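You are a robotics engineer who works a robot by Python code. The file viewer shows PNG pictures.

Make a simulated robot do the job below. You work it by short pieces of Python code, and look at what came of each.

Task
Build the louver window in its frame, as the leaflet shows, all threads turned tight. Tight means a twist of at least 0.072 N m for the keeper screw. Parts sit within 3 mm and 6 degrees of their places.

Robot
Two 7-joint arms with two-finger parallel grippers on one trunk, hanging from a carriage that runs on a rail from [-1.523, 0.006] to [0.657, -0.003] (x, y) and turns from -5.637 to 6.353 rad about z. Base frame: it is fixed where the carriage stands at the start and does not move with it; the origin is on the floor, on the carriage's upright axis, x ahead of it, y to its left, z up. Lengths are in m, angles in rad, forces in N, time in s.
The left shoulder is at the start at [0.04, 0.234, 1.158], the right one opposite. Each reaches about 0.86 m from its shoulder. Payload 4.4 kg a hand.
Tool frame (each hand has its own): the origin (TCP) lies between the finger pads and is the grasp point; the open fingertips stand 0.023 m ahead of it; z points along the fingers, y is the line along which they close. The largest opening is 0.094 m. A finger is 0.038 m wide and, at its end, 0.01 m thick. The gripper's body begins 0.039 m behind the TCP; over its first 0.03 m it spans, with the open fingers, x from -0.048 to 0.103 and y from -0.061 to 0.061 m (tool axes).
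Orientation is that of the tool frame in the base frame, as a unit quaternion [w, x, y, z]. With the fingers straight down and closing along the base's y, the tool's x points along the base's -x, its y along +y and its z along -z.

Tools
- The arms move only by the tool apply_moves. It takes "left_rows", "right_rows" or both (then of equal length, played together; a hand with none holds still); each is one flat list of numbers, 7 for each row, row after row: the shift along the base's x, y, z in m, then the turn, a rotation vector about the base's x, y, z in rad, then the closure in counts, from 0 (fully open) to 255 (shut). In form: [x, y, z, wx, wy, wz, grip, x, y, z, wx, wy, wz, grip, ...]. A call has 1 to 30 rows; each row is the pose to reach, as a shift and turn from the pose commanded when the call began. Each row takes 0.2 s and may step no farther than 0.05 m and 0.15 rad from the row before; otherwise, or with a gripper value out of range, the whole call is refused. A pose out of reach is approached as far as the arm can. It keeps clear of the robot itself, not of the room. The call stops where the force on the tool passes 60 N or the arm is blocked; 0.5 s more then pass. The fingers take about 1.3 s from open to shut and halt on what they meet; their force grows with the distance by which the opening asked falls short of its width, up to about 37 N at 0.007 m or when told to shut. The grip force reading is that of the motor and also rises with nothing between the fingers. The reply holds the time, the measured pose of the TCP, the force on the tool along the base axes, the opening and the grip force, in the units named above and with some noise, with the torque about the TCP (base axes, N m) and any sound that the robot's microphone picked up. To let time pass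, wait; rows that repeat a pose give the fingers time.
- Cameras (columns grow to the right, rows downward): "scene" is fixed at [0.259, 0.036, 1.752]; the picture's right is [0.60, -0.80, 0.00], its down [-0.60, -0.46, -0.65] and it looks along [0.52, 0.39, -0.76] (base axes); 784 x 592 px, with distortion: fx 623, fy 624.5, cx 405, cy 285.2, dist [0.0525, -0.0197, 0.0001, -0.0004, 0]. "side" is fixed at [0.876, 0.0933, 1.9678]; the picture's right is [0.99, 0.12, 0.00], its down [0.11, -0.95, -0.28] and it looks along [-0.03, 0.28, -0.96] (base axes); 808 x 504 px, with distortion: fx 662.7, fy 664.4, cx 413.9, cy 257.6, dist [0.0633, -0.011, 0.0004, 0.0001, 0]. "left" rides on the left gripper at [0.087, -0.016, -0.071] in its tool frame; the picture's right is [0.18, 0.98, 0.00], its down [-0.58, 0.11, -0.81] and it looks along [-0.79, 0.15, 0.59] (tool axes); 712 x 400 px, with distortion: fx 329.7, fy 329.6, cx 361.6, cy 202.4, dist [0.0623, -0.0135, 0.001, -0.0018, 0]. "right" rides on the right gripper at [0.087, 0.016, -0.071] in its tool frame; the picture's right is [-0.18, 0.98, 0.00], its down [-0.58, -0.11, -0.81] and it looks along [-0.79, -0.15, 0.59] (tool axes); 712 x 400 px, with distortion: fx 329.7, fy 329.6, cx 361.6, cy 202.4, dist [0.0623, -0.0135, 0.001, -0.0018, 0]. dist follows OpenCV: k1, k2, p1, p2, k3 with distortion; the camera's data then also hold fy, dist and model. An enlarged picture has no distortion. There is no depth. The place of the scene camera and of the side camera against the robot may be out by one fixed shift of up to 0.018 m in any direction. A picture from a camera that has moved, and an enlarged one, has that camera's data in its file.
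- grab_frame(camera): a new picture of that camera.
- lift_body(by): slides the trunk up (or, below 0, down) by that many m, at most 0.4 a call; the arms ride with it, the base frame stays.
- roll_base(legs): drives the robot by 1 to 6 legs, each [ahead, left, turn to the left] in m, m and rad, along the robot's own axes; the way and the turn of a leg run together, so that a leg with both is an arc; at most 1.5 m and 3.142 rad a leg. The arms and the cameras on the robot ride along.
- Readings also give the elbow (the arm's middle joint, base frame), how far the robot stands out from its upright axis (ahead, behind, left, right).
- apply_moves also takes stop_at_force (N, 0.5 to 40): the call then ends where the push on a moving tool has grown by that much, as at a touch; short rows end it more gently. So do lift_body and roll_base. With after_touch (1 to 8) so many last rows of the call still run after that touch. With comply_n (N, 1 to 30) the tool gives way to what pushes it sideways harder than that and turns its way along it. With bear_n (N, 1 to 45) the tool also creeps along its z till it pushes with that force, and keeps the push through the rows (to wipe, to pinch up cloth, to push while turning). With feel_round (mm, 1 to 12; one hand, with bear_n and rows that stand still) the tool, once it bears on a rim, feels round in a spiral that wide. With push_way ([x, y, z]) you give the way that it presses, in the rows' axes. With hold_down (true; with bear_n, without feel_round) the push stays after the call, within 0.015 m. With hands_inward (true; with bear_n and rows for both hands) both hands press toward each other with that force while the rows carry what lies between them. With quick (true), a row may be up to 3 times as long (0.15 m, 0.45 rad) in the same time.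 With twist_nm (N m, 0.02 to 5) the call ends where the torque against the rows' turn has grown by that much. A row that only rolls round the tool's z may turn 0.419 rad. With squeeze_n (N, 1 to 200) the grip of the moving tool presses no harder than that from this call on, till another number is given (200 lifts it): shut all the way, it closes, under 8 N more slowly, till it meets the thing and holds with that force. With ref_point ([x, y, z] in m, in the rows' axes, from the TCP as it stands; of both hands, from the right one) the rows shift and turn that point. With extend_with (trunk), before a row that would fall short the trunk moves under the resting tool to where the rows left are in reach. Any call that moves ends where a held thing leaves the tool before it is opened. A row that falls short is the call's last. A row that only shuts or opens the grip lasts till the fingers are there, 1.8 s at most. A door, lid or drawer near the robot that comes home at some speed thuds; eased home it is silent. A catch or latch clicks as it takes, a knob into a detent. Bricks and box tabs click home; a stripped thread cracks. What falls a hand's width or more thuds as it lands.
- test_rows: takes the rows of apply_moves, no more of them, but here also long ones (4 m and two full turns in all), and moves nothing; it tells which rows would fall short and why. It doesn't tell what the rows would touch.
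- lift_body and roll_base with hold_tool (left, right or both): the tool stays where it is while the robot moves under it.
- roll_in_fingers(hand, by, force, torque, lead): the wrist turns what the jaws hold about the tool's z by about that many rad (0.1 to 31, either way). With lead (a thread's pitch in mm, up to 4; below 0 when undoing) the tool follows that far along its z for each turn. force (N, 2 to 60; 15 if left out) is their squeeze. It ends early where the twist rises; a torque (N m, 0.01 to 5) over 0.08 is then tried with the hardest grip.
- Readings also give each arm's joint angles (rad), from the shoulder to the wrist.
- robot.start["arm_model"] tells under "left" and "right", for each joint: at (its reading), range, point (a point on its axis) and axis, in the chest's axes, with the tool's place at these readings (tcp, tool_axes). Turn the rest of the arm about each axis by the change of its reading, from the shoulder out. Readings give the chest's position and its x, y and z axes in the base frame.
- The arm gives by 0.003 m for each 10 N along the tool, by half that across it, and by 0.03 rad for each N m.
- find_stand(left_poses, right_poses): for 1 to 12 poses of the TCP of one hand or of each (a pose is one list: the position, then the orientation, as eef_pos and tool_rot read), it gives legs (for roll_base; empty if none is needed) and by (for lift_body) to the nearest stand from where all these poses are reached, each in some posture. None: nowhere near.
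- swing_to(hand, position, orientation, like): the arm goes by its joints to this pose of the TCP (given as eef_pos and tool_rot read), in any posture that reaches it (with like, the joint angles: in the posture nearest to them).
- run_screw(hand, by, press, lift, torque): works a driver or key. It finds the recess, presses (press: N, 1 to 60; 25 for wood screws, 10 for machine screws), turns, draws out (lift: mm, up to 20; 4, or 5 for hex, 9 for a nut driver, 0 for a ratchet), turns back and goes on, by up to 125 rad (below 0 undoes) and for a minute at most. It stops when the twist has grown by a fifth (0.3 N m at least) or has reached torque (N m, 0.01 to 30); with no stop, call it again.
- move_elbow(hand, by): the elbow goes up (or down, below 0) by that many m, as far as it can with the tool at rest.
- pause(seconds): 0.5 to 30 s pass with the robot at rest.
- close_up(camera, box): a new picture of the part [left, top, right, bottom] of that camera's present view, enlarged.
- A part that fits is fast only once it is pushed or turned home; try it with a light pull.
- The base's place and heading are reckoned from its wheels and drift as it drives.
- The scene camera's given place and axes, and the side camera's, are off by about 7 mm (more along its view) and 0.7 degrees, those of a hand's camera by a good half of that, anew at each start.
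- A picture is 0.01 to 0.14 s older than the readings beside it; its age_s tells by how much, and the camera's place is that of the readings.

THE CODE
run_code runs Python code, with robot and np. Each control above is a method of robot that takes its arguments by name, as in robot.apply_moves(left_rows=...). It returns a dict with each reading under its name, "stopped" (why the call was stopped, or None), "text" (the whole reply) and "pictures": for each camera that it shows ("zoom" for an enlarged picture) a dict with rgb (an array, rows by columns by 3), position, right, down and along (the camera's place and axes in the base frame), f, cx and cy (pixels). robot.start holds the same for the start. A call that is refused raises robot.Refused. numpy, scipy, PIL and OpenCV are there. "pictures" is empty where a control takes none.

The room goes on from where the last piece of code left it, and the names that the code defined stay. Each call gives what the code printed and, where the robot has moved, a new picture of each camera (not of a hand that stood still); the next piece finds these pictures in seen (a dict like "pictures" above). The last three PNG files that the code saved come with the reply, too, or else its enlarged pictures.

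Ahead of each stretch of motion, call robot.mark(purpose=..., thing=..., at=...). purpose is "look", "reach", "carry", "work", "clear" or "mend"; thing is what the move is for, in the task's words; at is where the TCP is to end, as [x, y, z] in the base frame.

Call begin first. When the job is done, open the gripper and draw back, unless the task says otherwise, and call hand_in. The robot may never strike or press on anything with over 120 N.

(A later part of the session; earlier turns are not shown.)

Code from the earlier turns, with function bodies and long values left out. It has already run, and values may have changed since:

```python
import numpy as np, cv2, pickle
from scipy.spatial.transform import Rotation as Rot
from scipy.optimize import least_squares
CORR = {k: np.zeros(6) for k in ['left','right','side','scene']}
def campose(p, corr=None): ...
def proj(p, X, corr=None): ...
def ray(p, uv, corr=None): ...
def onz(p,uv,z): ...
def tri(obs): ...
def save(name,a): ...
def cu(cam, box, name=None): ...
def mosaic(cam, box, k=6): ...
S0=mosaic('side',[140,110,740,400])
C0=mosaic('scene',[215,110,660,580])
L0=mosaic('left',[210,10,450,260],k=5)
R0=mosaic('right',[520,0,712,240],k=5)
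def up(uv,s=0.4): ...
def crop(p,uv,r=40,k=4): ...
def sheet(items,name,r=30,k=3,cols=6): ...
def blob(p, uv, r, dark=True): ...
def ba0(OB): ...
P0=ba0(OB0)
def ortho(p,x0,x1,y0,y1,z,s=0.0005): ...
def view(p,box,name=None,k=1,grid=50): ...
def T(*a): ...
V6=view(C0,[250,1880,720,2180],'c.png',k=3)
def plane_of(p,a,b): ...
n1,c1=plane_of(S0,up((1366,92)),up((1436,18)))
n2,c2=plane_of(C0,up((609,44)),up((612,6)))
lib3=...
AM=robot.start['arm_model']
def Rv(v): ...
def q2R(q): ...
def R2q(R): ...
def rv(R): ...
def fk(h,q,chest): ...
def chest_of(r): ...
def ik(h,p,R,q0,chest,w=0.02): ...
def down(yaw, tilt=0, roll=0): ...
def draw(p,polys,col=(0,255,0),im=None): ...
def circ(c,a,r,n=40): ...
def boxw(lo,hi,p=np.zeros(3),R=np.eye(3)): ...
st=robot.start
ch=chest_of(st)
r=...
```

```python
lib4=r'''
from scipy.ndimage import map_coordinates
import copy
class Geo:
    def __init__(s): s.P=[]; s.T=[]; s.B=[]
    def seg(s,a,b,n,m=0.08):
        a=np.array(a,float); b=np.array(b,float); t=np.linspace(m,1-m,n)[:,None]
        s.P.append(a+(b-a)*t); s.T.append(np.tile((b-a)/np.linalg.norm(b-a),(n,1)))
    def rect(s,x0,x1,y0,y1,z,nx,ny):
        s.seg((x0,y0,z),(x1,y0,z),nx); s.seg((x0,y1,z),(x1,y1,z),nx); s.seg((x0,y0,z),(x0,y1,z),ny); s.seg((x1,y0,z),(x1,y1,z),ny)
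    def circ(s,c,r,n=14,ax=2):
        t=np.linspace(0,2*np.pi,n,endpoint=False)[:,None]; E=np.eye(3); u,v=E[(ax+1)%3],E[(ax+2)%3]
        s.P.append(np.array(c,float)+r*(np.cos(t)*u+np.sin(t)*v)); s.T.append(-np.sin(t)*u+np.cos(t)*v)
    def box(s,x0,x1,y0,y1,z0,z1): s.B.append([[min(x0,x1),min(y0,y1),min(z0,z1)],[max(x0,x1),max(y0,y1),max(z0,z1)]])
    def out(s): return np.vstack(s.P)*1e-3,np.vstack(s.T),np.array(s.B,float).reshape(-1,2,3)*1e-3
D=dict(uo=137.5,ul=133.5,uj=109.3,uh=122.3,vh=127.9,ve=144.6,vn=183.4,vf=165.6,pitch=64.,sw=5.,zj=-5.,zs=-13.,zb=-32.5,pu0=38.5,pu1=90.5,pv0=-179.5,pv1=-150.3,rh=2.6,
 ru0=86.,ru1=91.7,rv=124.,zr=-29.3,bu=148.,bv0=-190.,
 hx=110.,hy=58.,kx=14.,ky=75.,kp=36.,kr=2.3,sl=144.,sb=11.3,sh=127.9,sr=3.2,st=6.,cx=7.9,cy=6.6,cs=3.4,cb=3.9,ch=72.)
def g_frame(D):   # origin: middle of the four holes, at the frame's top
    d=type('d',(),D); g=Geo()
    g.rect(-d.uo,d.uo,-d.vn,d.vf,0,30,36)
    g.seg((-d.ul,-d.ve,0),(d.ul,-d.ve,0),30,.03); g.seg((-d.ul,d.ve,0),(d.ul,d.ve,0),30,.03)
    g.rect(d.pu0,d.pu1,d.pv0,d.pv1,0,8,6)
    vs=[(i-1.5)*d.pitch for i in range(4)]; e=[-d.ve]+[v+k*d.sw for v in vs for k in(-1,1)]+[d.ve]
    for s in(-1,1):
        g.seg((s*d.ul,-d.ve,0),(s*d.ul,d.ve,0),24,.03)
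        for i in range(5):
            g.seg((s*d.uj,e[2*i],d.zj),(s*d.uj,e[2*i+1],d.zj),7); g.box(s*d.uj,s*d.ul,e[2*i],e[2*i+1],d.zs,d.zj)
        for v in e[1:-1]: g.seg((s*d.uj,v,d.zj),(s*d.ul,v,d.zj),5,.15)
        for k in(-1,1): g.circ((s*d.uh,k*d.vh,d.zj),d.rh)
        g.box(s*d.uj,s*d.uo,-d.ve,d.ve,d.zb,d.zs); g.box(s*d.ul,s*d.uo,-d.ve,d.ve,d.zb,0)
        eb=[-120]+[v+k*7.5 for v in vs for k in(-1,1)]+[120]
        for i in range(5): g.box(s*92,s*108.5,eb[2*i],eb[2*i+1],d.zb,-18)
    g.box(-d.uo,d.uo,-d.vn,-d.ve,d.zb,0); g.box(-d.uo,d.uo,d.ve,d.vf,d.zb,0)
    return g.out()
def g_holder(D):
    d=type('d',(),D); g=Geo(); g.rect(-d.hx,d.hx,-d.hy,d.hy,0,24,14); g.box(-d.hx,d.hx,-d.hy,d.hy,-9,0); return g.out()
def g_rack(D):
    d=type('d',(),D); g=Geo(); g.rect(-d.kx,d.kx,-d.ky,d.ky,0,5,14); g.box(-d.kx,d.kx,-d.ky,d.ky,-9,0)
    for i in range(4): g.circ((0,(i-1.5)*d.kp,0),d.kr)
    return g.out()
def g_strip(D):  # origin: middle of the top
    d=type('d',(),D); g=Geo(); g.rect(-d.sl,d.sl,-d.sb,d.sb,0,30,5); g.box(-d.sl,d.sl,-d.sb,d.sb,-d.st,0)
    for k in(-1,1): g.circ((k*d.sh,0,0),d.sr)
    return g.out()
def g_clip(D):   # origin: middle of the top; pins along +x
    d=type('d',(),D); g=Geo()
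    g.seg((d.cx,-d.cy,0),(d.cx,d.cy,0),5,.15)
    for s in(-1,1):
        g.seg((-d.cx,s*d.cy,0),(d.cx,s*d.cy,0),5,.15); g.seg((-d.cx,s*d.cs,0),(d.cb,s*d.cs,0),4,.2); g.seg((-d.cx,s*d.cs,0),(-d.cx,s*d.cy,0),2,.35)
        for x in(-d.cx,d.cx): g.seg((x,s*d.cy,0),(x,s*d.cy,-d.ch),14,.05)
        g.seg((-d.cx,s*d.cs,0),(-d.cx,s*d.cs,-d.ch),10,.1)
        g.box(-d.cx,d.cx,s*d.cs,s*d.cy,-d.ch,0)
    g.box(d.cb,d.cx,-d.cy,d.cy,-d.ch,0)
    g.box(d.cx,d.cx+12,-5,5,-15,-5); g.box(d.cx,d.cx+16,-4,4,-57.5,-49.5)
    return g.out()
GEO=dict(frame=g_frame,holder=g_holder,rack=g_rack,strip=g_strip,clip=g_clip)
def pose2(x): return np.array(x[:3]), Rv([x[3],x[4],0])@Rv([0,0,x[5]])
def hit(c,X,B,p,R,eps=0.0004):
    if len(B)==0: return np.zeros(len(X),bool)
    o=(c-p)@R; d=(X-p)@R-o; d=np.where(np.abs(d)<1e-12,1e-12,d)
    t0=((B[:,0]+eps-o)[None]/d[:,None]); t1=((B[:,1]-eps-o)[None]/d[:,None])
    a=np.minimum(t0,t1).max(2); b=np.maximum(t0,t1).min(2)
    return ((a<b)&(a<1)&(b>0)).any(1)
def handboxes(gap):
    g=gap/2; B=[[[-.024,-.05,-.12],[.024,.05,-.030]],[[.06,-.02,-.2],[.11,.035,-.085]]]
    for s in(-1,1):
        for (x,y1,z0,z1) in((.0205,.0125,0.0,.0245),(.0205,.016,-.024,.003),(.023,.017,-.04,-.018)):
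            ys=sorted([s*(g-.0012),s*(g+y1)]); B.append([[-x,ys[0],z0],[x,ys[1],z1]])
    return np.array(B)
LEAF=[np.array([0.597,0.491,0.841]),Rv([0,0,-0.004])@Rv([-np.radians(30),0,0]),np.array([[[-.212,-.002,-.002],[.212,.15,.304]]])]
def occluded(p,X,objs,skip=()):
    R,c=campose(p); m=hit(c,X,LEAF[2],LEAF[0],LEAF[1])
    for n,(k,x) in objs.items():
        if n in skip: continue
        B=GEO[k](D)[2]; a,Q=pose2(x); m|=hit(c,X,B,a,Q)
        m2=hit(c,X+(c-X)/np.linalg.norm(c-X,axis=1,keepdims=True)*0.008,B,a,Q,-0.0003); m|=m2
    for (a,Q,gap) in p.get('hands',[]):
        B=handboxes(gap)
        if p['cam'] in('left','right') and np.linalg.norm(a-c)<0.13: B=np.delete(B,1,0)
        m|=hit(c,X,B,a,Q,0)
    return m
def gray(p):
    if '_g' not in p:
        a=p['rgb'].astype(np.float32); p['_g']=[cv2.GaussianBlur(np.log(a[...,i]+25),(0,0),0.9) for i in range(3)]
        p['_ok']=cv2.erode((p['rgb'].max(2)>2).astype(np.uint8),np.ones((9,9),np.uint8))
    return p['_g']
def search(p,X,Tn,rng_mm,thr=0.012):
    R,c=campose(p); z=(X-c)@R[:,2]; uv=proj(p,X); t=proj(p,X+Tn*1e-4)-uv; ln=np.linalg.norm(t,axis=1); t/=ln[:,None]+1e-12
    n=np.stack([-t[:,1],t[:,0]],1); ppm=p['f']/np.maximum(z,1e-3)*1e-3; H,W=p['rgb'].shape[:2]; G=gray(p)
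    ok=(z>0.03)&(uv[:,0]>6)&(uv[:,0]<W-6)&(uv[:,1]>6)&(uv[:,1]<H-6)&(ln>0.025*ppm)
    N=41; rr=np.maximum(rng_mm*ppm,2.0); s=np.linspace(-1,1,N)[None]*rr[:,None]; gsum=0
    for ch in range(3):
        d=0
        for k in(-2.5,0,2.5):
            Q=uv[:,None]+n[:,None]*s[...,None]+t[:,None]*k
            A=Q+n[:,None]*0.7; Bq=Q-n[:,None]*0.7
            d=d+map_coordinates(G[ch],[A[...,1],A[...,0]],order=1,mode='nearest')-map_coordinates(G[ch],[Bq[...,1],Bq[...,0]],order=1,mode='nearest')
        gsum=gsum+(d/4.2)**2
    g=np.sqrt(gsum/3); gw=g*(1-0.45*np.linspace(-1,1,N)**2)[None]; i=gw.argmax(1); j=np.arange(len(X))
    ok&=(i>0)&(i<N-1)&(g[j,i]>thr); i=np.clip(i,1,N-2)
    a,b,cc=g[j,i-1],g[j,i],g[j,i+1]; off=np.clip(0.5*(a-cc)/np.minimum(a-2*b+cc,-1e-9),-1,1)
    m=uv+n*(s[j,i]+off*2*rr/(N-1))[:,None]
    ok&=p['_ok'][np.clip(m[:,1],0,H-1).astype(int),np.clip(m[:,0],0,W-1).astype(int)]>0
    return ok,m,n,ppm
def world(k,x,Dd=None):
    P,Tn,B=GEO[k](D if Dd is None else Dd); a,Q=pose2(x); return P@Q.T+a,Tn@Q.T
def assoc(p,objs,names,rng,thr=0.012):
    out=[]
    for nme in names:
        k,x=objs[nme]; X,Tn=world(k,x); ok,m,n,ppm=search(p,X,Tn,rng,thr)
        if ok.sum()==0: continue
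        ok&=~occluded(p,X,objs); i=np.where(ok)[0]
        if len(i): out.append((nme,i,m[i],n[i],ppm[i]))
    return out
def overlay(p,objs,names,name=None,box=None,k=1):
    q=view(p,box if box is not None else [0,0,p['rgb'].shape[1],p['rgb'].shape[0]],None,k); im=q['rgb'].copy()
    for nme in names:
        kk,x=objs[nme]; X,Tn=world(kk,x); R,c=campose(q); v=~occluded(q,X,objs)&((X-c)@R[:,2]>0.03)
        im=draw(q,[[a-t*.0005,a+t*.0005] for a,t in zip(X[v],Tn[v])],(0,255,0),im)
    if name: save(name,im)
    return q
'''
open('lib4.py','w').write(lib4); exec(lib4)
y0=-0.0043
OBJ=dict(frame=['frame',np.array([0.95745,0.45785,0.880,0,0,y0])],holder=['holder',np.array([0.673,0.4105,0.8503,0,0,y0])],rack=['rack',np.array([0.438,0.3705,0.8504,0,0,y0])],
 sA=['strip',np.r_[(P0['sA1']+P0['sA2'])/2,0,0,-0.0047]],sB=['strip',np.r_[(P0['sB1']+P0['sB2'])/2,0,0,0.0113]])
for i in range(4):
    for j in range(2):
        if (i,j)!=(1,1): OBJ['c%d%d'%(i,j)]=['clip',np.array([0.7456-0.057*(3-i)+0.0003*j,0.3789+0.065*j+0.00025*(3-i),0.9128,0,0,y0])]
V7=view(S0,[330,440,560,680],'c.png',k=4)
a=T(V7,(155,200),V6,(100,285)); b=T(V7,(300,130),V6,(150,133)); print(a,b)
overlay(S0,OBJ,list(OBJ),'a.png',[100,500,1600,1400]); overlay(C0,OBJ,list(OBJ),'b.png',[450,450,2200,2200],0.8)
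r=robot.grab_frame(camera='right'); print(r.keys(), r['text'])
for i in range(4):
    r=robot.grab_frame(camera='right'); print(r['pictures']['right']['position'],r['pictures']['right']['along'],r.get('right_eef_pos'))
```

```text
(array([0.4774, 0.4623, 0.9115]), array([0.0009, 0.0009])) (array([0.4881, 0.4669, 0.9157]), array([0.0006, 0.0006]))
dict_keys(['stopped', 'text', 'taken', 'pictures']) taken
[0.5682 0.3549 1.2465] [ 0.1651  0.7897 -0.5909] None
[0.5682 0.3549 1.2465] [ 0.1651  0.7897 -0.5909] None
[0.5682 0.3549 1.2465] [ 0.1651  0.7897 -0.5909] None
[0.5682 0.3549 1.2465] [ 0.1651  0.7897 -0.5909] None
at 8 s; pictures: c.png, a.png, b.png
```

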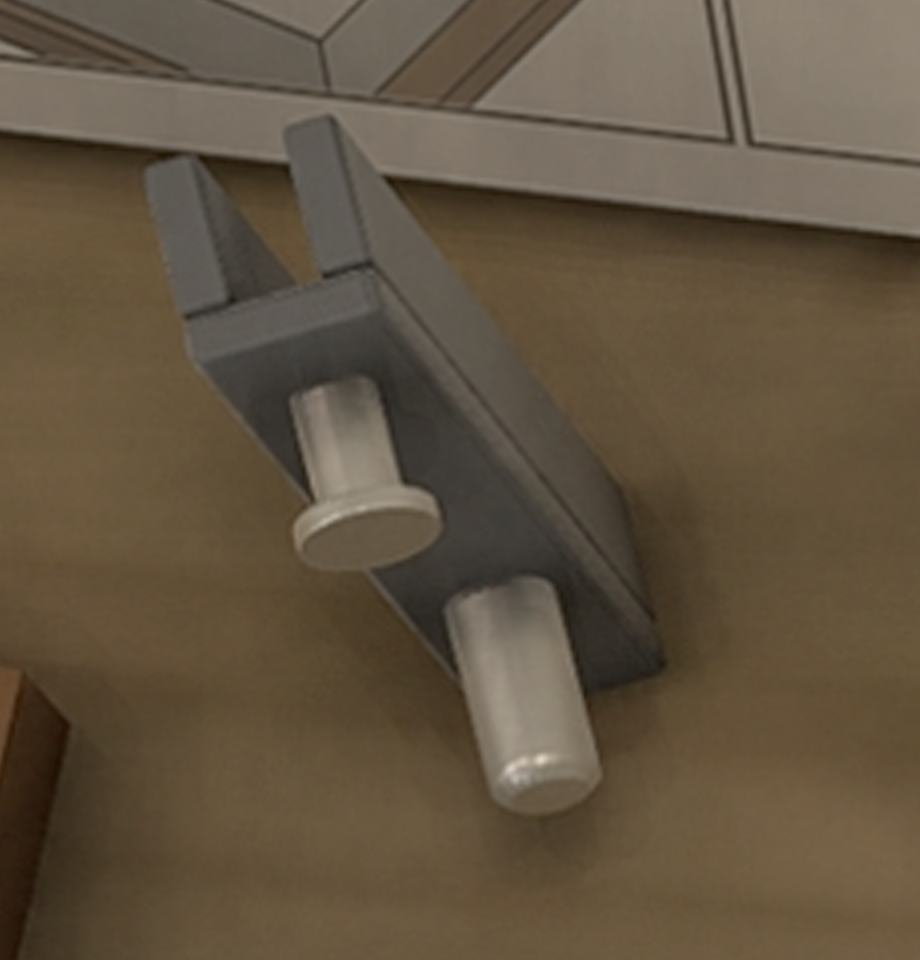

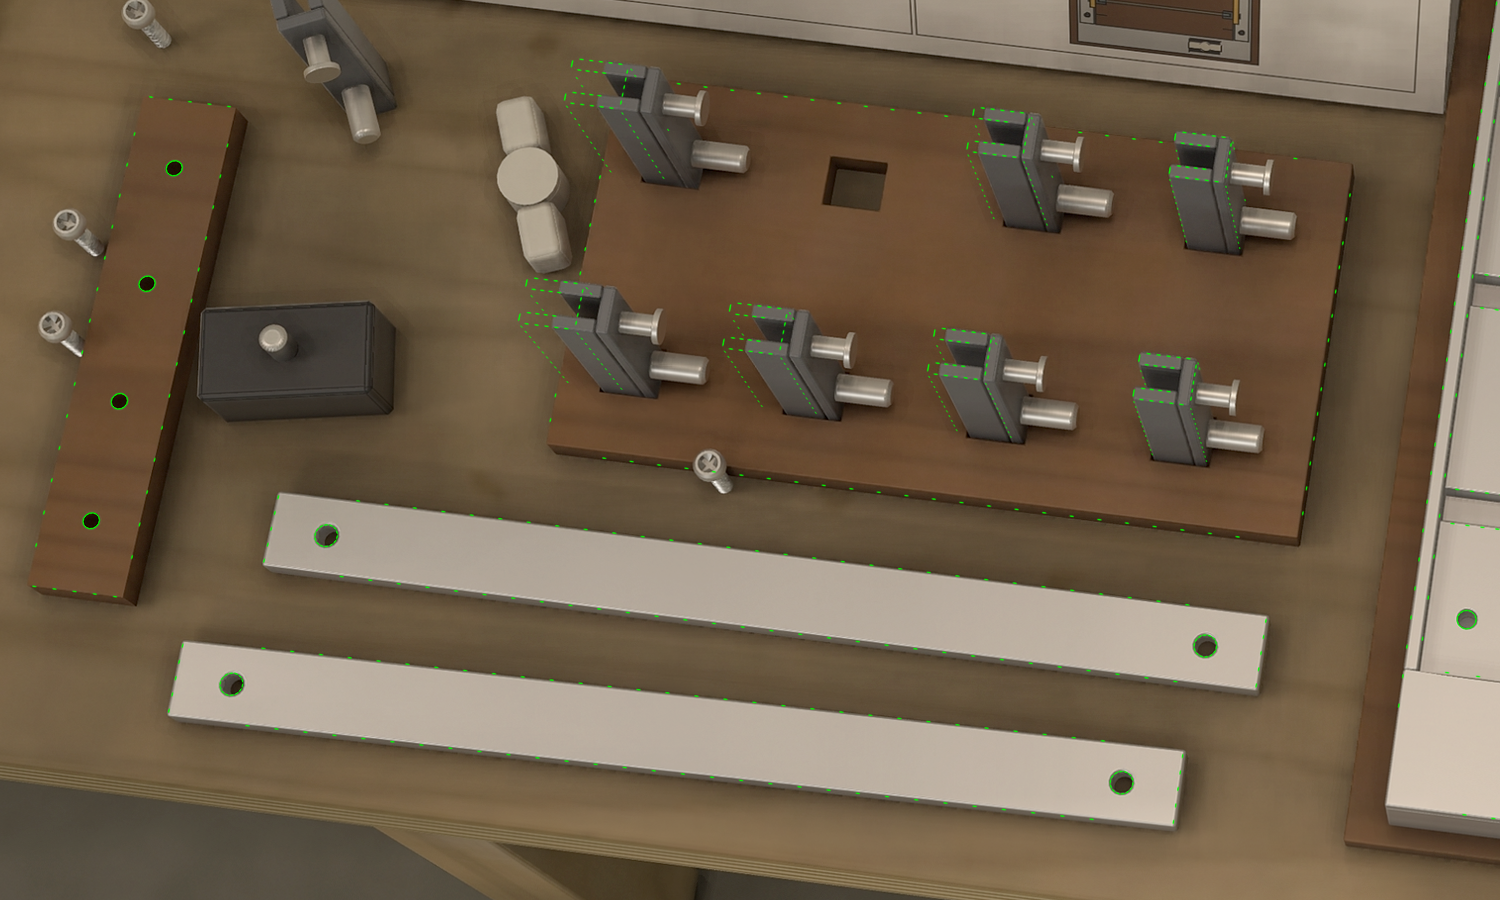

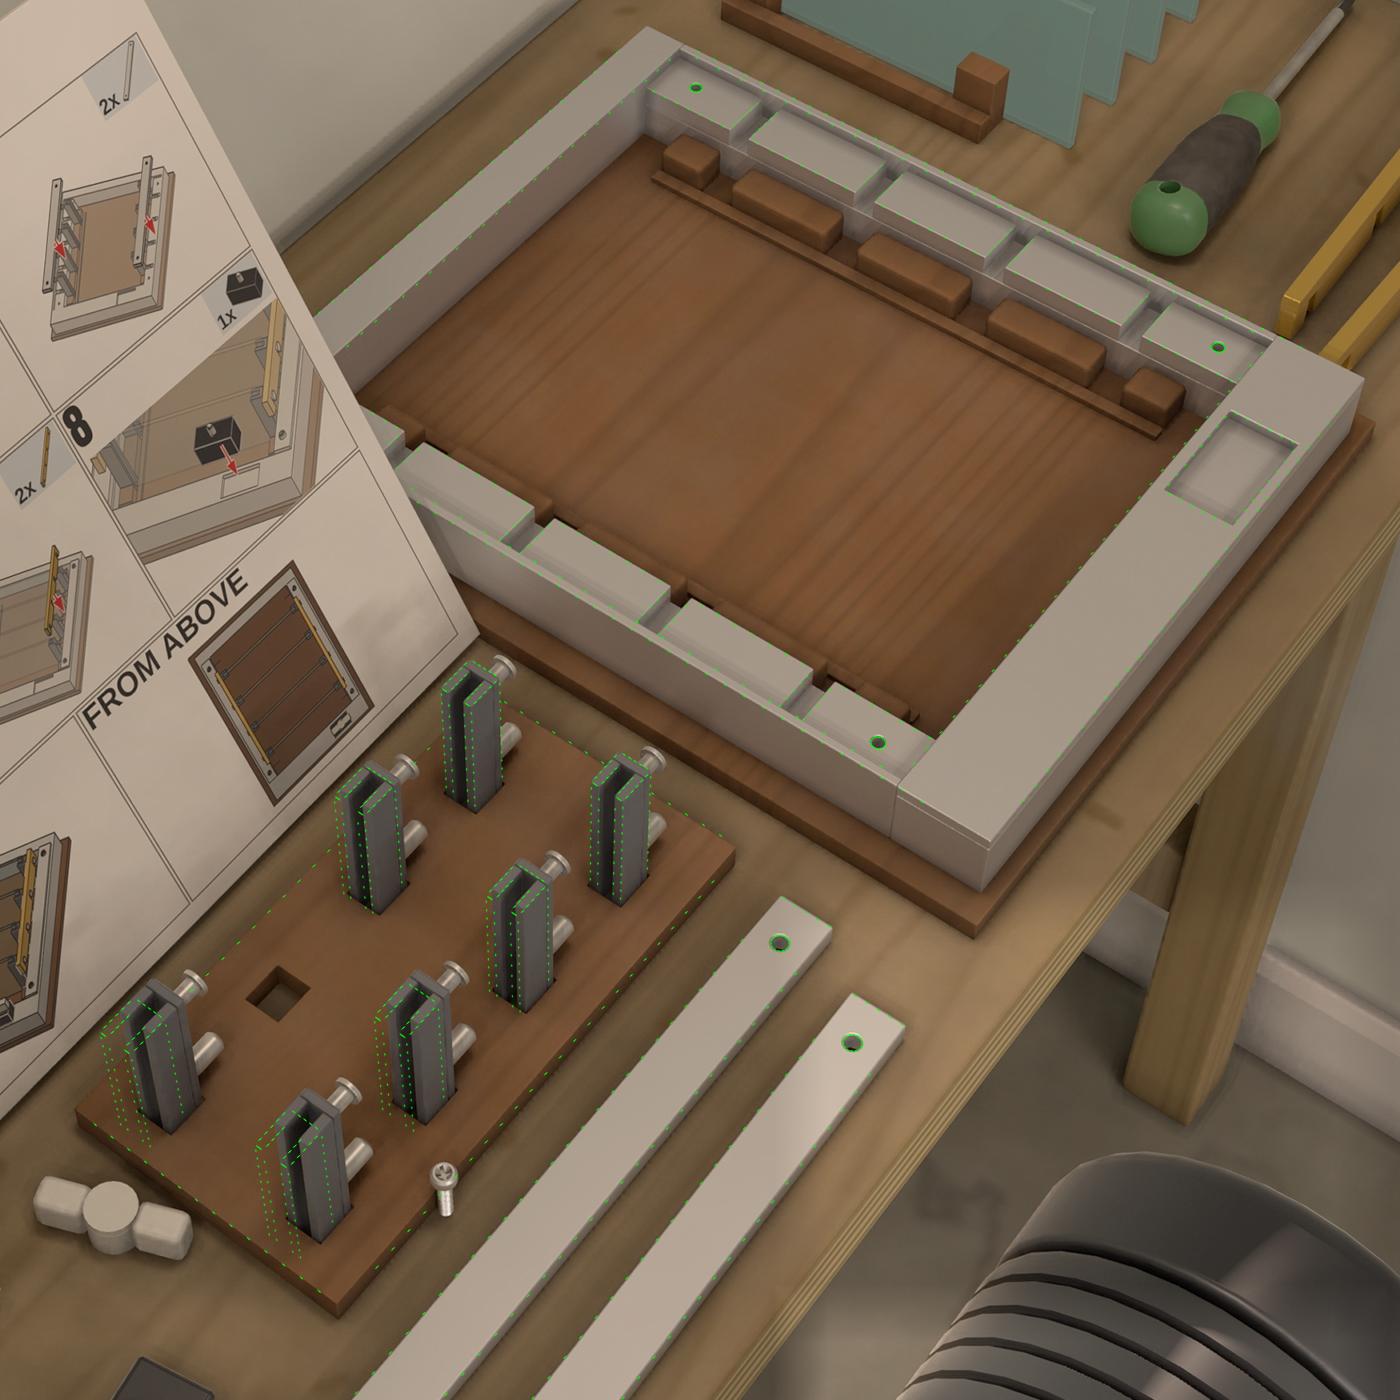

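```python
lib5=r'''
def campose(p, corr=None):
    if '_R' not in p or p.get('_key') is not p['position']:
        R = np.array([p['right'],p['down'],p['along']],float).T
        U,_,Vt = np.linalg.svd(R); p['_R']=U@Vt; p['_key']=p['position']
    R=p['_R']; c=np.array(p['position'],float)
    d = (CORR[p['cam']] if corr is None else corr)+p.get('dc',0)
    return R@Rv(d[3:]), c+R@d[:3]
_view0=view
def view(p,box,name=None,k=1):
    q=_view0(p,box,name,k); q.pop('_g',None); q.pop('_ok',None); return q
def solve(pics,objs,free,dims=(),cams=(),rngs=(1.2,0.7),extra=None,verbose=True,pnoise=(0.0003,0.001),prior_obj=None,freepic=True):
    # free: {name: indices of pose}; pics: list of (picture, names)
    V=[]
    for c in cams: V+=[('c',c,i) for i in range(6)]
    for n,ix in free.items(): V+=[('o',n,i) for i in ix]
    V+=[('d',k,0) for k in dims]
    for j,(p,_) in enumerate(pics):
        if freepic and (p['cam'] in('left','right') or 'sig' in p):
            p['dc']=np.array(p.get('dc',np.zeros(6)),float); V+=[('p',j,i) for i in range(6)]
    if extra: V+=[('e',k,i) for k,v in extra['vars'].items() for i in range(len(v))]
    def get(v):
        t,k,i=v; return CORR[k][i] if t=='c' else objs[k][1][i] if t=='o' else D[k]*1e-3 if t=='d' else pics[k][0]['dc'][i] if t=='p' else extra['vars'][k][i]
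    def put(v,x):
        t,k,i=v
        if t=='c': CORR[k][i]=x
        elif t=='o': objs[k][1][i]=x
        elif t=='d': D[k]=x*1e3
        elif t=='p': pics[k][0]['dc'][i]=x
        else: extra['vars'][k][i]=x
    x0=np.array([get(v) for v in V]); mu=x0.copy(); sg=np.ones(len(V))*0.02
    for j,(t,k,i) in enumerate(V):
        if t=='c': mu[j]=0; sg[j]=((0.003,0.005) if k in('left','right') else (0.02,0.015))[i>2]
        if t=='p': mu[j]=0; sg[j]=pics[k][0].get('sig',pnoise)[i>2]
        if t=='d': sg[j]=0.001
        if t=='o' and i>2: sg[j]=0.05
        if t=='o' and prior_obj is not None: sg[j]=prior_obj[i]
    for rng in rngs:
        A=[assoc(p,{k:v for k,v in objs.items() if k in p.get('there',objs)},nm,rng) for p,nm in pics]
        def resp(j,Wd):
            p=pics[j][0]
            if not A[j]: return np.zeros(0)
            X=np.vstack([Wd[n][i] for n,i,_,_,_ in A[j]]); m=np.vstack([a[2] for a in A[j]]); nn=np.vstack([a[3] for a in A[j]]); ppm=np.concatenate([a[4] for a in A[j]])
            return ((proj(p,X)-m)*nn).sum(1)/np.hypot(0.5,0.12*ppm)
        used=sorted({a[0] for aa in A for a in aa})
        for it in range(3):
            Wd={n:world(*objs[n])[0] for n in used}; r0=[resp(j,Wd) for j in range(len(pics))]; off=np.cumsum([0]+[len(r) for r in r0]); r=np.concatenate(r0)
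            re=extra['f']() if extra else np.zeros(0)
            J=np.zeros((len(r)+len(re),len(V))); x=np.array([get(v) for v in V])
            for a,v in enumerate(V):
                put(v,x[a]+1e-6); W2=Wd; js=[]
                if v[0]=='c': js=[j for j in range(len(pics)) if pics[j][0]['cam']==v[1]]
                elif v[0]=='p': js=[v[1]]
                elif v[0]=='o' and v[1] in Wd: W2=dict(Wd); W2[v[1]]=world(*objs[v[1]])[0]; js=[j for j in range(len(pics)) if any(q[0]==v[1] for q in A[j])]
                elif v[0]=='d': W2={n:world(*objs[n])[0] for n in used}; js=range(len(pics))
                for j in js: J[off[j]:off[j+1],a]=(resp(j,W2)-r0[j])/1e-6
                if extra: J[len(r):,a]=(extra['f']()-re)/1e-6
                put(v,x[a])
            sc=max(1.0,rng*1.2); w=np.r_[0.25/(1+(r/sc)**2),np.ones(len(re))]; ra=np.r_[r,re]
            Hh=(J*w[:,None]).T@J+np.diag(1/sg**2); dx=-np.linalg.solve(Hh,J.T@(w*ra)+(x-mu)/sg**2)
            for a,v in enumerate(V): put(v,x[a]+dx[a])
    sd=np.sqrt(np.diag(np.linalg.inv(Hh)))
    if verbose: print('fit',[(pics[j][0]['cam'],len(r0[j]),round(float(np.median(np.abs(r0[j]))),2) if len(r0[j]) else 0) for j in range(len(pics))])
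    return {v:s for v,s in zip(V,sd)}
'''
open('lib5.py','w').write(lib5); exec(lib5)
for i in range(4):
    for j in range(2):
        if (i,j)!=(1,1): OBJ['c%d%d'%(i,j)][1][0]=0.7456-0.0537*(3-i)+0.0003*j
cs=[onz(V7,u,0.9128) for u in [(143,170),(332,114),(382,312),(203,366)]]; c=np.mean(cs,0); dd=(cs[2]+cs[3]-cs[0]-cs[1])
OBJ['cL']=['clip',np.r_[c,0,0,np.arctan2(dd[1],dd[0])]]; print(OBJ['cL'])
import time; t0=time.time()
names=list(OBJ); pics=[(S0,names),(C0,names)]
solve(pics,OBJ,{n:[0,1,5] for n in names},rngs=(2.0,1.2))
L0['hands']=[(np.array(st['left_eef_pos']),q2R(st['left_tool_rot']),0.094)]; R0['hands']=[(np.array(st['right_eef_pos']),q2R(st['right_tool_rot']),0.094)]
pics+=[(L0,names),(R0,names)]
dims=['uo','ul','uj','uh','vh','ve','vn','vf','sw','zj','pu0','pu1','pv0','pv1','rh','hx','hy','kx','ky','kr','sl','sb','sh','sr','cx','cy','cs','cb']
sd=solve(pics,OBJ,{n:[0,1,2,5] for n in names},dims,['side','scene','left','right'],rngs=(1.2,0.7))
print(time.time()-t0); print({k:round(D[k],2) for k in dims}); print(CORR)
for n in names: print(n,OBJ[n][1])
```

```text
['clip', array([ 0.4866,  0.4588,  0.9128,  0.    ,  0.    , -1.1146])]
fit [('side', 1278, 0.85), ('scene', 1374, 0.97)]
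fit [('side', 1276, 0.32), ('scene', 1395, 0.38), ('left', 759, 0.49), ('right', 525, 0.74)]
6.052819728851318
{'uo': np.float64(137.84), 'ul': np.float64(134.11), 'uj': np.float64(109.18), 'uh': np.float64(122.4), 'vh': np.float64(127.96), 've': np.float64(145.47), 'vn': np.float64(183.67), 'vf': np.float64(165.87), 'sw': np.float64(4.78), 'zj': np.float64(-4.9), 'pu0': np.float64(38.94), 'pu1': np.float64(90.77), 'pv0': np.float64(-179.89), 'pv1': np.float64(-150.25), 'rh': np.float64(2.68), 'hx': np.float64(109.8), 'hy': np.float64(58.51), 'kx': np.float64(13.99), 'ky': np.float64(74.97), 'kr': np.float64(2.25), 'sl': np.float64(144.53), 'sb': np.float64(11.01), 'sh': np.float64(127.89), 'sr': np.float64(3.21), 'cx': np.float64(7.74), 'cy': np.float64(6.79), 'cs': np.float64(3.02), 'cb': np.float64(3.88)}
{'left': array([ 0.0007, -0.0012, -0.0021, -0.0036,  0.0019, -0.0001]), 'right': array([ 0.    ,  0.0018,  0.0015,  0.0001, -0.0047,  0.0025]), 'side': array([ 0.0051,  0.0054,  0.0053, -0.0056,  0.0031, -0.0051]), 'scene': array([ 0.0012,  0.0067,  0.0165,  0.0065, -0.0056, -0.0023])}
frame [ 0.9581  0.4587  0.879   0.      0.     -0.0037]
holder [ 0.6729  0.4111  0.8492  0.      0.     -0.0038]
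rack [ 0.4379  0.3707  0.8496  0.      0.     -0.0035]
sA [ 0.6325  0.321   0.8462  0.      0.     -0.0036]
sB [0.6147 0.2769 0.8462 0.     0.     0.0125]
c00 [0.5837 0.3802 0.9121 0.     0.     0.0075]
c01 [ 0.5841  0.4452  0.9121  0.      0.     -0.0004]
c10 [0.6378 0.3801 0.9121 0.     0.     0.0009]
c20 [ 0.6917  0.3798  0.912   0.      0.     -0.002 ]
c21 [0.692  0.4448 0.912  0.     0.     0.0029]
c30 [ 0.7458  0.3795  0.9121  0.      0.     -0.0027]
c31 [ 0.746   0.4446  0.912   0.      0.     -0.009 ]
cL [ 0.4863  0.4594  0.9121  0.      0.     -1.1384]
at 8 s; pictures: none, as the robot has not moved
```

```python
lib6=r'''
from scipy.spatial.transform import Slerp
def G(w): return float(np.clip(255*(1-w/0.0942),0,255))
def cur(h): return np.array(LAST[h+'_eef_pos'],float), q2R(LAST[h+'_tool_rot'])
def upd(r,show=None):
    global LAST
    if 'right_eef_pos' in r: LAST=r
    if show:
        for h in ([show] if isinstance(show,str) else show):
            p,R=cur(h); print(h[0].upper(),'t',r['time_s'],'p',p,'yaw %.2f'%np.degrees(np.arctan2(R[1,0],R[0,0])),'z',R[:,2].round(3),'F',r[h+'_force'],'M',r[h+'_ft_torque'],'gap',r[h+'_finger_gap'],'gf',r[h+'_gripper_force'],'q',np.round(r[h+'_joint angles'],2),'el',np.round(r[h+'_elbow'],2))
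    ex={k:v for k,v in r.items() if k not in robot.start and k not in('pictures','text')}
    if r.get('stopped') or ex: print('  stopped:',r.get('stopped'),ex)
    return r
def plan(h,wps,v=0.04,w=0.14,acc=0.014,start=None,g0=None):
    # wps: (position, R or None, grip or None[, blend radius[, step limit]])
    p,R=cur(h) if start is None else start; g=GRIP[h] if g0 is None else g0
    Ps=[p];Rs=[R];Gs=[g];Bs=[0];Vs=[]
    for wp in wps:
        Ps.append(np.array(wp[0],float)); Rs.append(Rs[-1] if wp[1] is None else wp[1]); Gs.append(Gs[-1] if wp[2] is None else wp[2]); Bs.append(wp[3] if len(wp)>3 else 0); Vs.append(wp[4] if len(wp)>4 else v)
    n=len(wps); M=200; u=np.linspace(0,n,n*M+1); Ps=np.array(Ps)
    P=np.stack([np.interp(u,range(n+1),Ps[:,i]) for i in range(3)],1); Q=Slerp(range(n+1),Rot.from_matrix(Rs))(u); Gg=np.interp(u,range(n+1),Gs)
    L=np.linalg.norm(np.diff(Ps,axis=0),axis=1)+1e-9
    for i in range(1,n):
        if Bs[i]>0:
            a=min(Bs[i]/L[i-1],0.5); b=min(Bs[i]/L[i],0.5); m=(u>=i-a)&(u<=i+b); t=np.where(u[m]<i,(u[m]-i+a)/a/2,0.5+(u[m]-i)/b/2)[:,None]
            P[m]=(1-t)**2*(Ps[i]+(Ps[i-1]-Ps[i])*a)+2*t*(1-t)*Ps[i]+t*t*(Ps[i]+(Ps[i+1]-Ps[i])*b)
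    dl=np.linalg.norm(np.diff(P,axis=0),axis=1); da=(Q[1:]*Q[:-1].inv()).magnitude(); ds=np.maximum(np.maximum(dl,da*v/w),1e-7); s=np.r_[0,np.cumsum(ds)]
    vm=np.minimum(v,np.repeat(Vs,M)*ds/np.maximum(dl,1e-9)); sm=(s[1:]+s[:-1])/2
    vm=np.minimum(vm,np.sqrt(2*acc*np.minimum(sm,s[-1]-sm))+0.002)
    for i in range(1,len(vm)): vm[i]=min(vm[i],np.sqrt(vm[i-1]**2+2*acc*ds[i]))
    for i in range(len(vm)-2,-1,-1): vm[i]=min(vm[i],np.sqrt(vm[i+1]**2+2*acc*ds[i]))
    tt=np.r_[0,np.cumsum(ds/vm)]; N=max(1,int(np.ceil(tt[-1]))); ix=np.clip(np.searchsorted(tt,np.arange(1,N+1)*tt[-1]/N),0,len(u)-1); ix[-1]=len(u)-1
    return [(P[i],Q[int(i)].as_matrix(),Gg[i]) for i in ix]
def rows_of(poses,p,R): return [float(x) for (a,Q,g) in poses for x in np.r_[a-p,rv(Q@R.T),g]]
def play(hp,show=True,**kw):
    # hp: {hand: poses}
    N=max(len(v) for v in hp.values()); hp={h:v+[v[-1]]*(N-len(v)) for h,v in hp.items()}; base={h:cur(h) for h in hp}; i=0
    while i<N:
        j=min(i+30,N)
        while any(np.linalg.norm(rv(hp[h][k][1]@base[h][1].T))>3.0 for h in hp for k in range(i,j)): j-=1
        r=robot.apply_moves(**{h+'_rows':rows_of(hp[h][i:j],*base[h]) for h in hp},**kw)
        for h in hp: GRIP[h]=hp[h][j-1][2]; base[h]=hp[h][j-1][:2]
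        upd(r,list(hp) if show and (j==N or r['stopped']) else None); i=j
        if r['stopped']: break
    return r
def go(h,wps,v=0.04,w=0.14,acc=0.014,show=True,**kw): return play({h:plan(h,wps,v,w,acc)},show,**kw)
def grip(h,g,show=True,**kw):
    GRIP[h]=g; return upd(robot.apply_moves(**{h+'_rows':[0,0,0,0,0,0,float(g)]},**kw),h if show else None)
def test(h,poses):
    p,R=cur(h); r=robot.test_rows(**{h+'_rows':rows_of([(np.array(a,float),Q,0) for a,Q in poses],p,R)}); print(r['text'])
def hands(): return [cur(h)+(LAST[h+'_finger_gap'],) for h in('left','right')]
def snap(cam,box=None,k=3):
    if box is None: box=[0,0,712,262]
    p=mosaic(cam,[int(b) for b in box],k); p['hands']=hands(); p['t']=LAST['time_s']
    if cam in('left','right'): p['tcp']=cur(cam)
    return p
def snapat(cam,X,rad,k=6):
    b=dict(robot.start['pictures'][cam]); b['cam']=cam; uv=proj(b,np.atleast_2d(X)); H,W=b['rgb'].shape[:2]
    lo=np.maximum(uv.min(0)-rad,0); hi=np.minimum(uv.max(0)+rad,[W,H]); return snap(cam,[lo[0],lo[1],hi[0],hi[1]],k)
def mark(pu,th,at): robot.mark(purpose=pu,thing=th,at=[round(float(x),4) for x in at])
'''
open('lib6.py','w').write(lib6); exec(lib6)
GRIP=dict(left=0.,right=0.)
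LAST=dict(time_s=8.3,left_eef_pos=[0.265,0.3059,1.1505],left_tool_rot=[0,-0.7,0.714,0],left_finger_gap=.0941,right_eef_pos=[0.5859,0.441,1.1752],right_tool_rot=[0.001,-0.7,0.714,0],right_finger_gap=.0942)
CH=(np.array([0.6533,-0.0031,1.1577]),np.array([[0.0195,0.9998,-0.0001],[-0.9998,0.0195,0.0002],[0.0002,0.0001,1.0]]).T)
R1=snap('right'); L1=snap('left')
test('right',[((0.70,0.38,1.03),down(215)),((0.738,0.38,0.96),down(180)),((0.738,0.38,0.907),down(180)),((0.738,0.38,1.0),down(180)),((0.80,0.38,1.01),down(260)),((0.87,0.45,1.01),down(340)),((0.865,0.553,0.98),down(360)),((0.865,0.553,0.92),down(360))])
q0=np.array([1.751,0.075,-1.274,1.578,1.761,-1.876,1.559])
for P,yw in (((0.738,0.38,0.907),180),((0.684,0.38,0.907),180),((0.865,0.553,0.92),0),((1.058,0.553,0.92),0),((1.058,0.361,0.92),0),((0.584,0.38,0.907),0),((1.292,0.556,0.92),270)):
    qq=q0.copy(); qq[6]={180:2.9,0:-0.5,270:0.5}[yw]; q,e1,e2=ik('right',np.array(P),down(yw),qq,CH); print(P,yw,q.round(2),round(e1,4),round(e2,3),fk('right',q,CH)[2][3].round(2))
```

```text
right hand would fall short: row 3 (row 3: joint 3, 7 at its end (1 is at the shoulder); short by 0.036 m and 0.0 rad; another posture of the arm reaches the last pose; with extend_with the robot looks for a place from which the rows are in reach)
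(0.738, 0.38, 0.907) 180 [ 0.9   0.46 -1.1   2.15  1.11 -1.98  3.  ] 0.0 0.001 [1.04 0.31 0.95]
(0.684, 0.38, 0.907) 180 [ 0.89  0.31 -1.1   2.08  1.06 -2.01  3.  ] 0.0014 0.041 [0.98 0.32 0.94]
(0.865, 0.553, 0.92) 0 [ 1.37  0.68 -1.49  1.63  1.41 -1.54 -0.65] 0.0 0.0 [1.11 0.33 1.1 ]
(1.058, 0.553, 0.92) 0 [ 1.37  0.99 -1.48  1.51  1.46 -1.49 -1.06] 0.0 0.0 [1.19 0.25 1.11]
(1.058, 0.361, 0.92) 0 [ 1.36  1.43 -1.59  2.19  1.42 -1.41 -0.81] 0.0 0.001 [1.26 0.11 1.14]
(0.584, 0.38, 0.907) 0 [ 1.31  0.12 -1.57  1.86  1.32 -1.62  0.14] 0.0 0.0 [0.91 0.4  1.06]
(1.292, 0.556, 0.92) 270 [ 1.37  1.02 -1.45  0.84  1.53 -1.46 -0.21] 0.0 0.0 [1.2  0.25 1.12]
at 8 s; pictures: scene, side, 125_zoom.png, 126_zoom.png, 127_zoom.png
```

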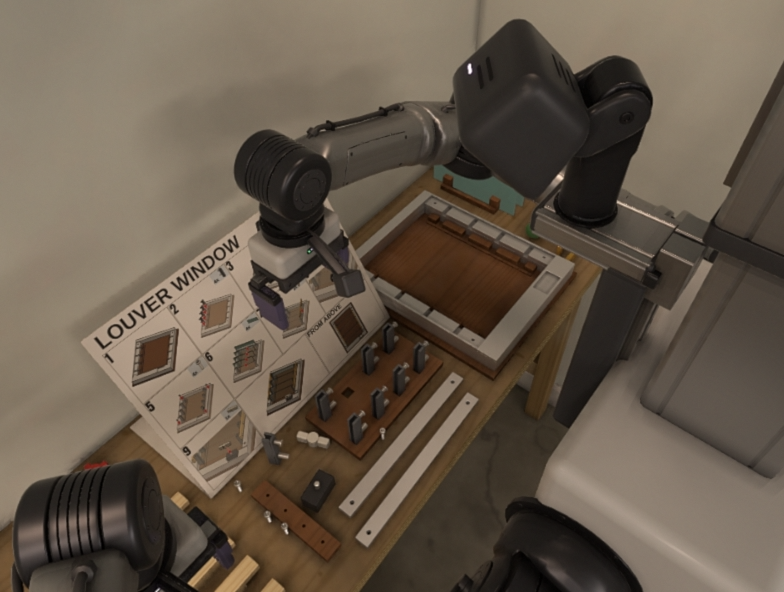

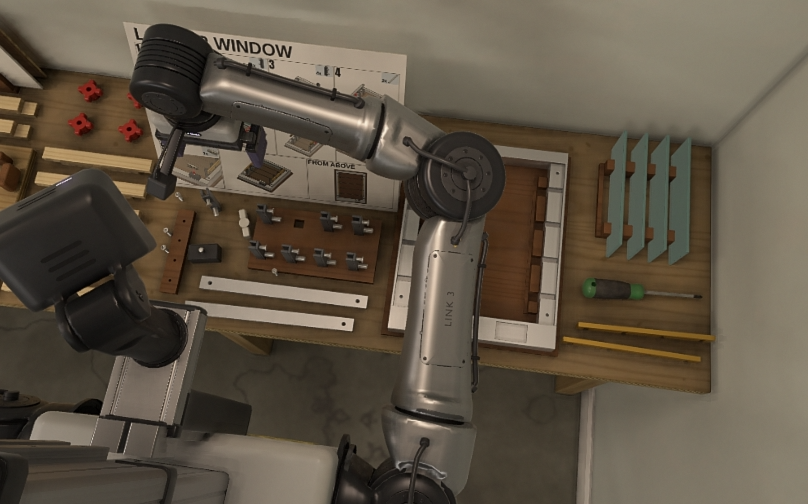

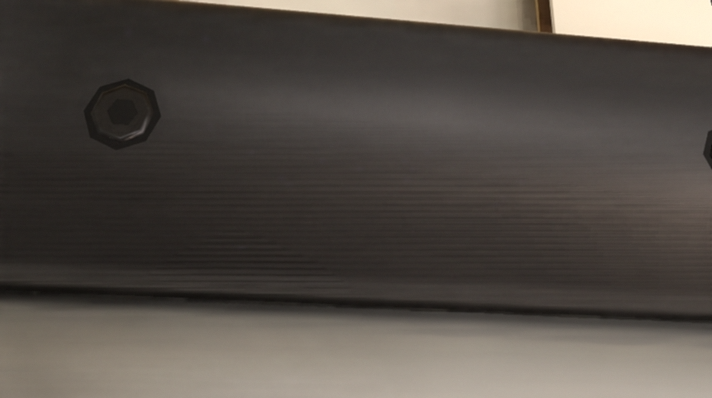

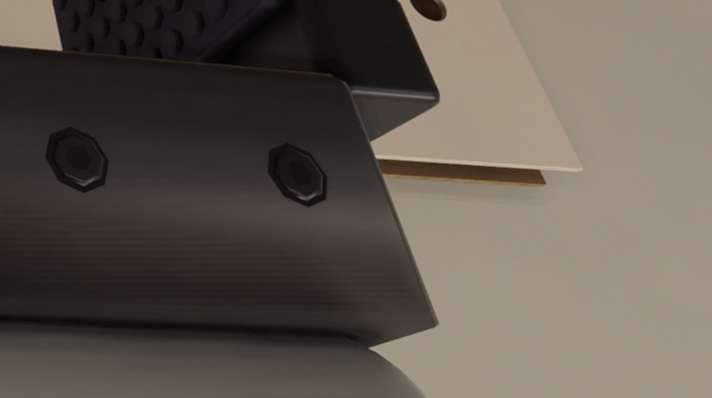

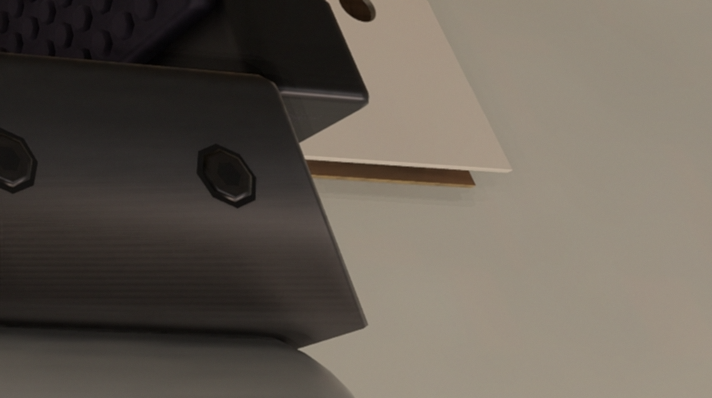

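```python
def ik_el(h,p,R,ez,q0,chest):
    def f(q):
        a,b,pts,_=fk(h,q,chest); return np.r_[(a-p)*10,rv(b@R.T),(pts[3][2]-ez)*3]
    s=least_squares(f,q0); return s.x,np.linalg.norm(s.fun)
def scan(h,P,R,q0,dz=0,ezs=None):
    ch=(CH[0]+[0,0,dz],CH[1]); lo,hi=np.array(AM[h]['range']).T; out=[]
    for sgn in(1,-1):
        q=np.array(q0,float)
        for e in np.arange(0 if sgn>0 else 0.05,0.36,0.05):
            ez=ch[0][2]-0.05+sgn*e; q2,er=ik_el(h,np.array(P),R,ez,q,ch)
            if er>1e-4: break
            q=q2; qq=q.copy(); qq[6]=(qq[6]+np.pi)%(2*np.pi)-np.pi; m=np.minimum(qq-lo,hi-qq); out.append((ez,m.min(),m.argmin()+1,qq))
    for ez,m,j,qq in sorted(out,key=lambda a:a[0]): print('  ez %.2f margin %.2f j%d'%(ez,m,j),qq.round(2))
for dz in (0,0.12,0.24):
    for P in ((0.738,0.38,0.907),(0.738,0.445,0.907)):
        print(dz,P); scan('right',P,down(180),[1.3,0.46,-1.5,2.15,1.3,-1.6,3.0],dz)
save('a.png',np.zeros((8,8,3)))
```

```text
0 (0.738, 0.38, 0.907)
  ez 0.86 margin -0.34 j6 [ 0.57  0.21 -0.71  2.15  0.74 -2.35  2.68]
  ez 0.91 margin -0.13 j6 [ 0.75  0.37 -0.92  2.15  0.99 -2.14  2.9 ]
  ez 0.96 margin -0.01 j7 [ 0.92  0.47 -1.12  2.15  1.13 -1.96  3.01]
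  ez 1.01 margin -0.09 j7 [ 1.09  0.53 -1.32  2.15  1.22 -1.79  3.09]
  ez 1.06 margin -0.14 j7 [ 1.26  0.55 -1.51  2.15  1.3  -1.63  3.14]
  ez 1.11 margin -0.10 j7 [ 1.43  0.54 -1.7   2.15  1.36 -1.47 -3.1 ]
  ez 1.16 margin -0.07 j7 [ 1.6   0.51 -1.88  2.15  1.42 -1.31 -3.07]
  ez 1.21 margin -0.05 j7 [ 1.76  0.45 -2.06  2.15  1.49 -1.14 -3.05]
  ez 1.26 margin -0.04 j7 [ 1.91  0.36 -2.24  2.15  1.55 -0.95 -3.04]
  ez 1.31 margin -0.05 j7 [ 2.05  0.23 -2.41  2.15  1.65 -0.74 -3.05]
  ez 1.36 margin -0.14 j7 [ 2.2   0.03 -2.61  2.15  1.84 -0.46 -3.14]
0 (0.738, 0.445, 0.907)
  ez 0.86 margin -0.35 j6 [ 0.57  0.07 -0.55  1.94  0.49 -2.36  2.35]
  ez 0.91 margin -0.14 j6 [ 0.76  0.3  -0.82  1.94  0.88 -2.15  2.68]
  ez 0.96 margin 0.04 j6 [ 0.93  0.41 -1.04  1.94  1.07 -1.97  2.82]
  ez 1.01 margin 0.10 j7 [ 1.09  0.48 -1.25  1.94  1.2  -1.79  2.9 ]
  ez 1.06 margin 0.05 j7 [ 1.26  0.52 -1.46  1.94  1.31 -1.63  2.96]
  ez 1.11 margin 0.01 j7 [ 1.43  0.52 -1.66  1.94  1.4  -1.47  2.99]
  ez 1.16 margin -0.01 j7 [ 1.6   0.49 -1.86  1.94  1.49 -1.3   3.01]
  ez 1.21 margin -0.02 j7 [ 1.76  0.43 -2.06  1.94  1.58 -1.13  3.02]
  ez 1.26 margin -0.00 j7 [ 1.91  0.34 -2.25  1.94  1.7  -0.94  3.  ]
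  ez 1.31 margin 0.06 j7 [ 2.05  0.2  -2.46  1.94  1.87 -0.72  2.94]
  ez 1.36 margin -0.16 j3 [ 2.21 -0.06 -2.72  1.94  2.34 -0.42  2.61]
0.12 (0.738, 0.38, 0.907)
  ez 0.93 margin -0.10 j6 [ 0.29  0.17 -0.65  2.    0.36 -2.11  2.34]
  ez 0.98 margin 0.08 j6 [ 0.52  0.39 -0.96  2.    0.69 -1.93  2.68]
  ez 1.03 margin 0.14 j7 [ 0.73  0.49 -1.22  2.    0.86 -1.76  2.86]
  ez 1.08 margin 0.02 j7 [ 0.93  0.53 -1.46  2.    0.98 -1.6   2.98]
  ez 1.13 margin -0.08 j7 [ 1.12  0.53 -1.69  2.    1.07 -1.44  3.08]
  ez 1.18 margin -0.12 j7 [ 1.31  0.49 -1.9   2.    1.15 -1.27 -3.12]
  ez 1.23 margin -0.04 j7 [ 1.47  0.42 -2.11  2.    1.22 -1.09 -3.04]
  ez 1.28 margin 0.04 j7 [ 1.63  0.31 -2.31  2.    1.28 -0.9  -2.97]
  ez 1.33 margin 0.06 j3 [ 1.77  0.16 -2.51  2.    1.34 -0.67 -2.88]
  ez 1.38 margin -0.18 j3 [ 1.92 -0.1  -2.75  2.    1.4  -0.34 -2.74]
0.12 (0.738, 0.445, 0.907)
  ez 0.98 margin 0.08 j6 [ 0.55  0.29 -0.83  1.8   0.63 -1.93  2.49]
  ez 1.03 margin 0.25 j6 [ 0.75  0.41 -1.11  1.8   0.85 -1.76  2.69]
  ez 1.08 margin 0.19 j7 [ 0.94  0.47 -1.36  1.8   1.01 -1.6   2.81]
  ez 1.13 margin 0.10 j7 [ 1.12  0.49 -1.6   1.8   1.13 -1.43  2.9 ]
  ez 1.18 margin 0.03 j7 [ 1.3   0.46 -1.84  1.8   1.24 -1.26  2.97]
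  ez 1.23 margin -0.02 j7 [ 1.47  0.4  -2.06  1.8   1.34 -1.08  3.03]
  ez 1.28 margin -0.07 j7 [ 1.63  0.3  -2.28  1.8   1.45 -0.89  3.07]
  ez 1.33 margin -0.08 j7 [ 1.77  0.15 -2.51  1.8   1.6  -0.65  3.08]
  ez 1.38 margin -0.26 j3 [ 1.92 -0.15 -2.82  1.8   2.06 -0.28  2.86]
0.24 (0.738, 0.38, 0.907)
  ez 1.05 margin 0.28 j6 [ 0.26  0.26 -0.8   1.74  0.37 -1.73  2.38]
  ez 1.10 margin 0.33 j7 [ 0.52  0.42 -1.19  1.74  0.64 -1.56  2.67]
  ez 1.15 margin 0.14 j7 [ 0.76  0.47 -1.51  1.74  0.81 -1.39  2.86]
  ez 1.20 margin -0.01 j7 [ 0.98  0.46 -1.8   1.74  0.93 -1.22  3.01]
  ez 1.25 margin -0.13 j7 [ 1.18  0.39 -2.08  1.74  1.03 -1.04 -3.14]
  ez 1.30 margin 0.00 j7 [ 1.35  0.27 -2.33  1.74  1.12 -0.83 -3.  ]
  ez 1.35 margin -0.04 j3 [ 1.51  0.07 -2.6   1.74  1.19 -0.58 -2.83]
0.24 (0.738, 0.445, 0.907)
  ez 1.05 margin 0.28 j6 [ 0.3   0.1  -0.6   1.53  0.25 -1.73  2.15]
  ez 1.10 margin 0.45 j6 [ 0.56  0.33 -1.06  1.53  0.64 -1.56  2.5 ]
  ez 1.15 margin 0.32 j7 [ 0.78  0.4  -1.4   1.53  0.85 -1.39  2.69]
  ez 1.20 margin 0.18 j7 [ 0.99  0.41 -1.71  1.53  1.02 -1.22  2.82]
  ez 1.25 margin 0.07 j7 [ 1.18  0.35 -2.    1.53  1.16 -1.03  2.93]
  ez 1.30 margin -0.02 j7 [ 1.35  0.25 -2.28  1.53  1.31 -0.82  3.02]
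  ez 1.35 margin -0.08 j7 [ 1.51  0.07 -2.59  1.53  1.51 -0.55  3.09]
at 8 s; pictures: a.png
```

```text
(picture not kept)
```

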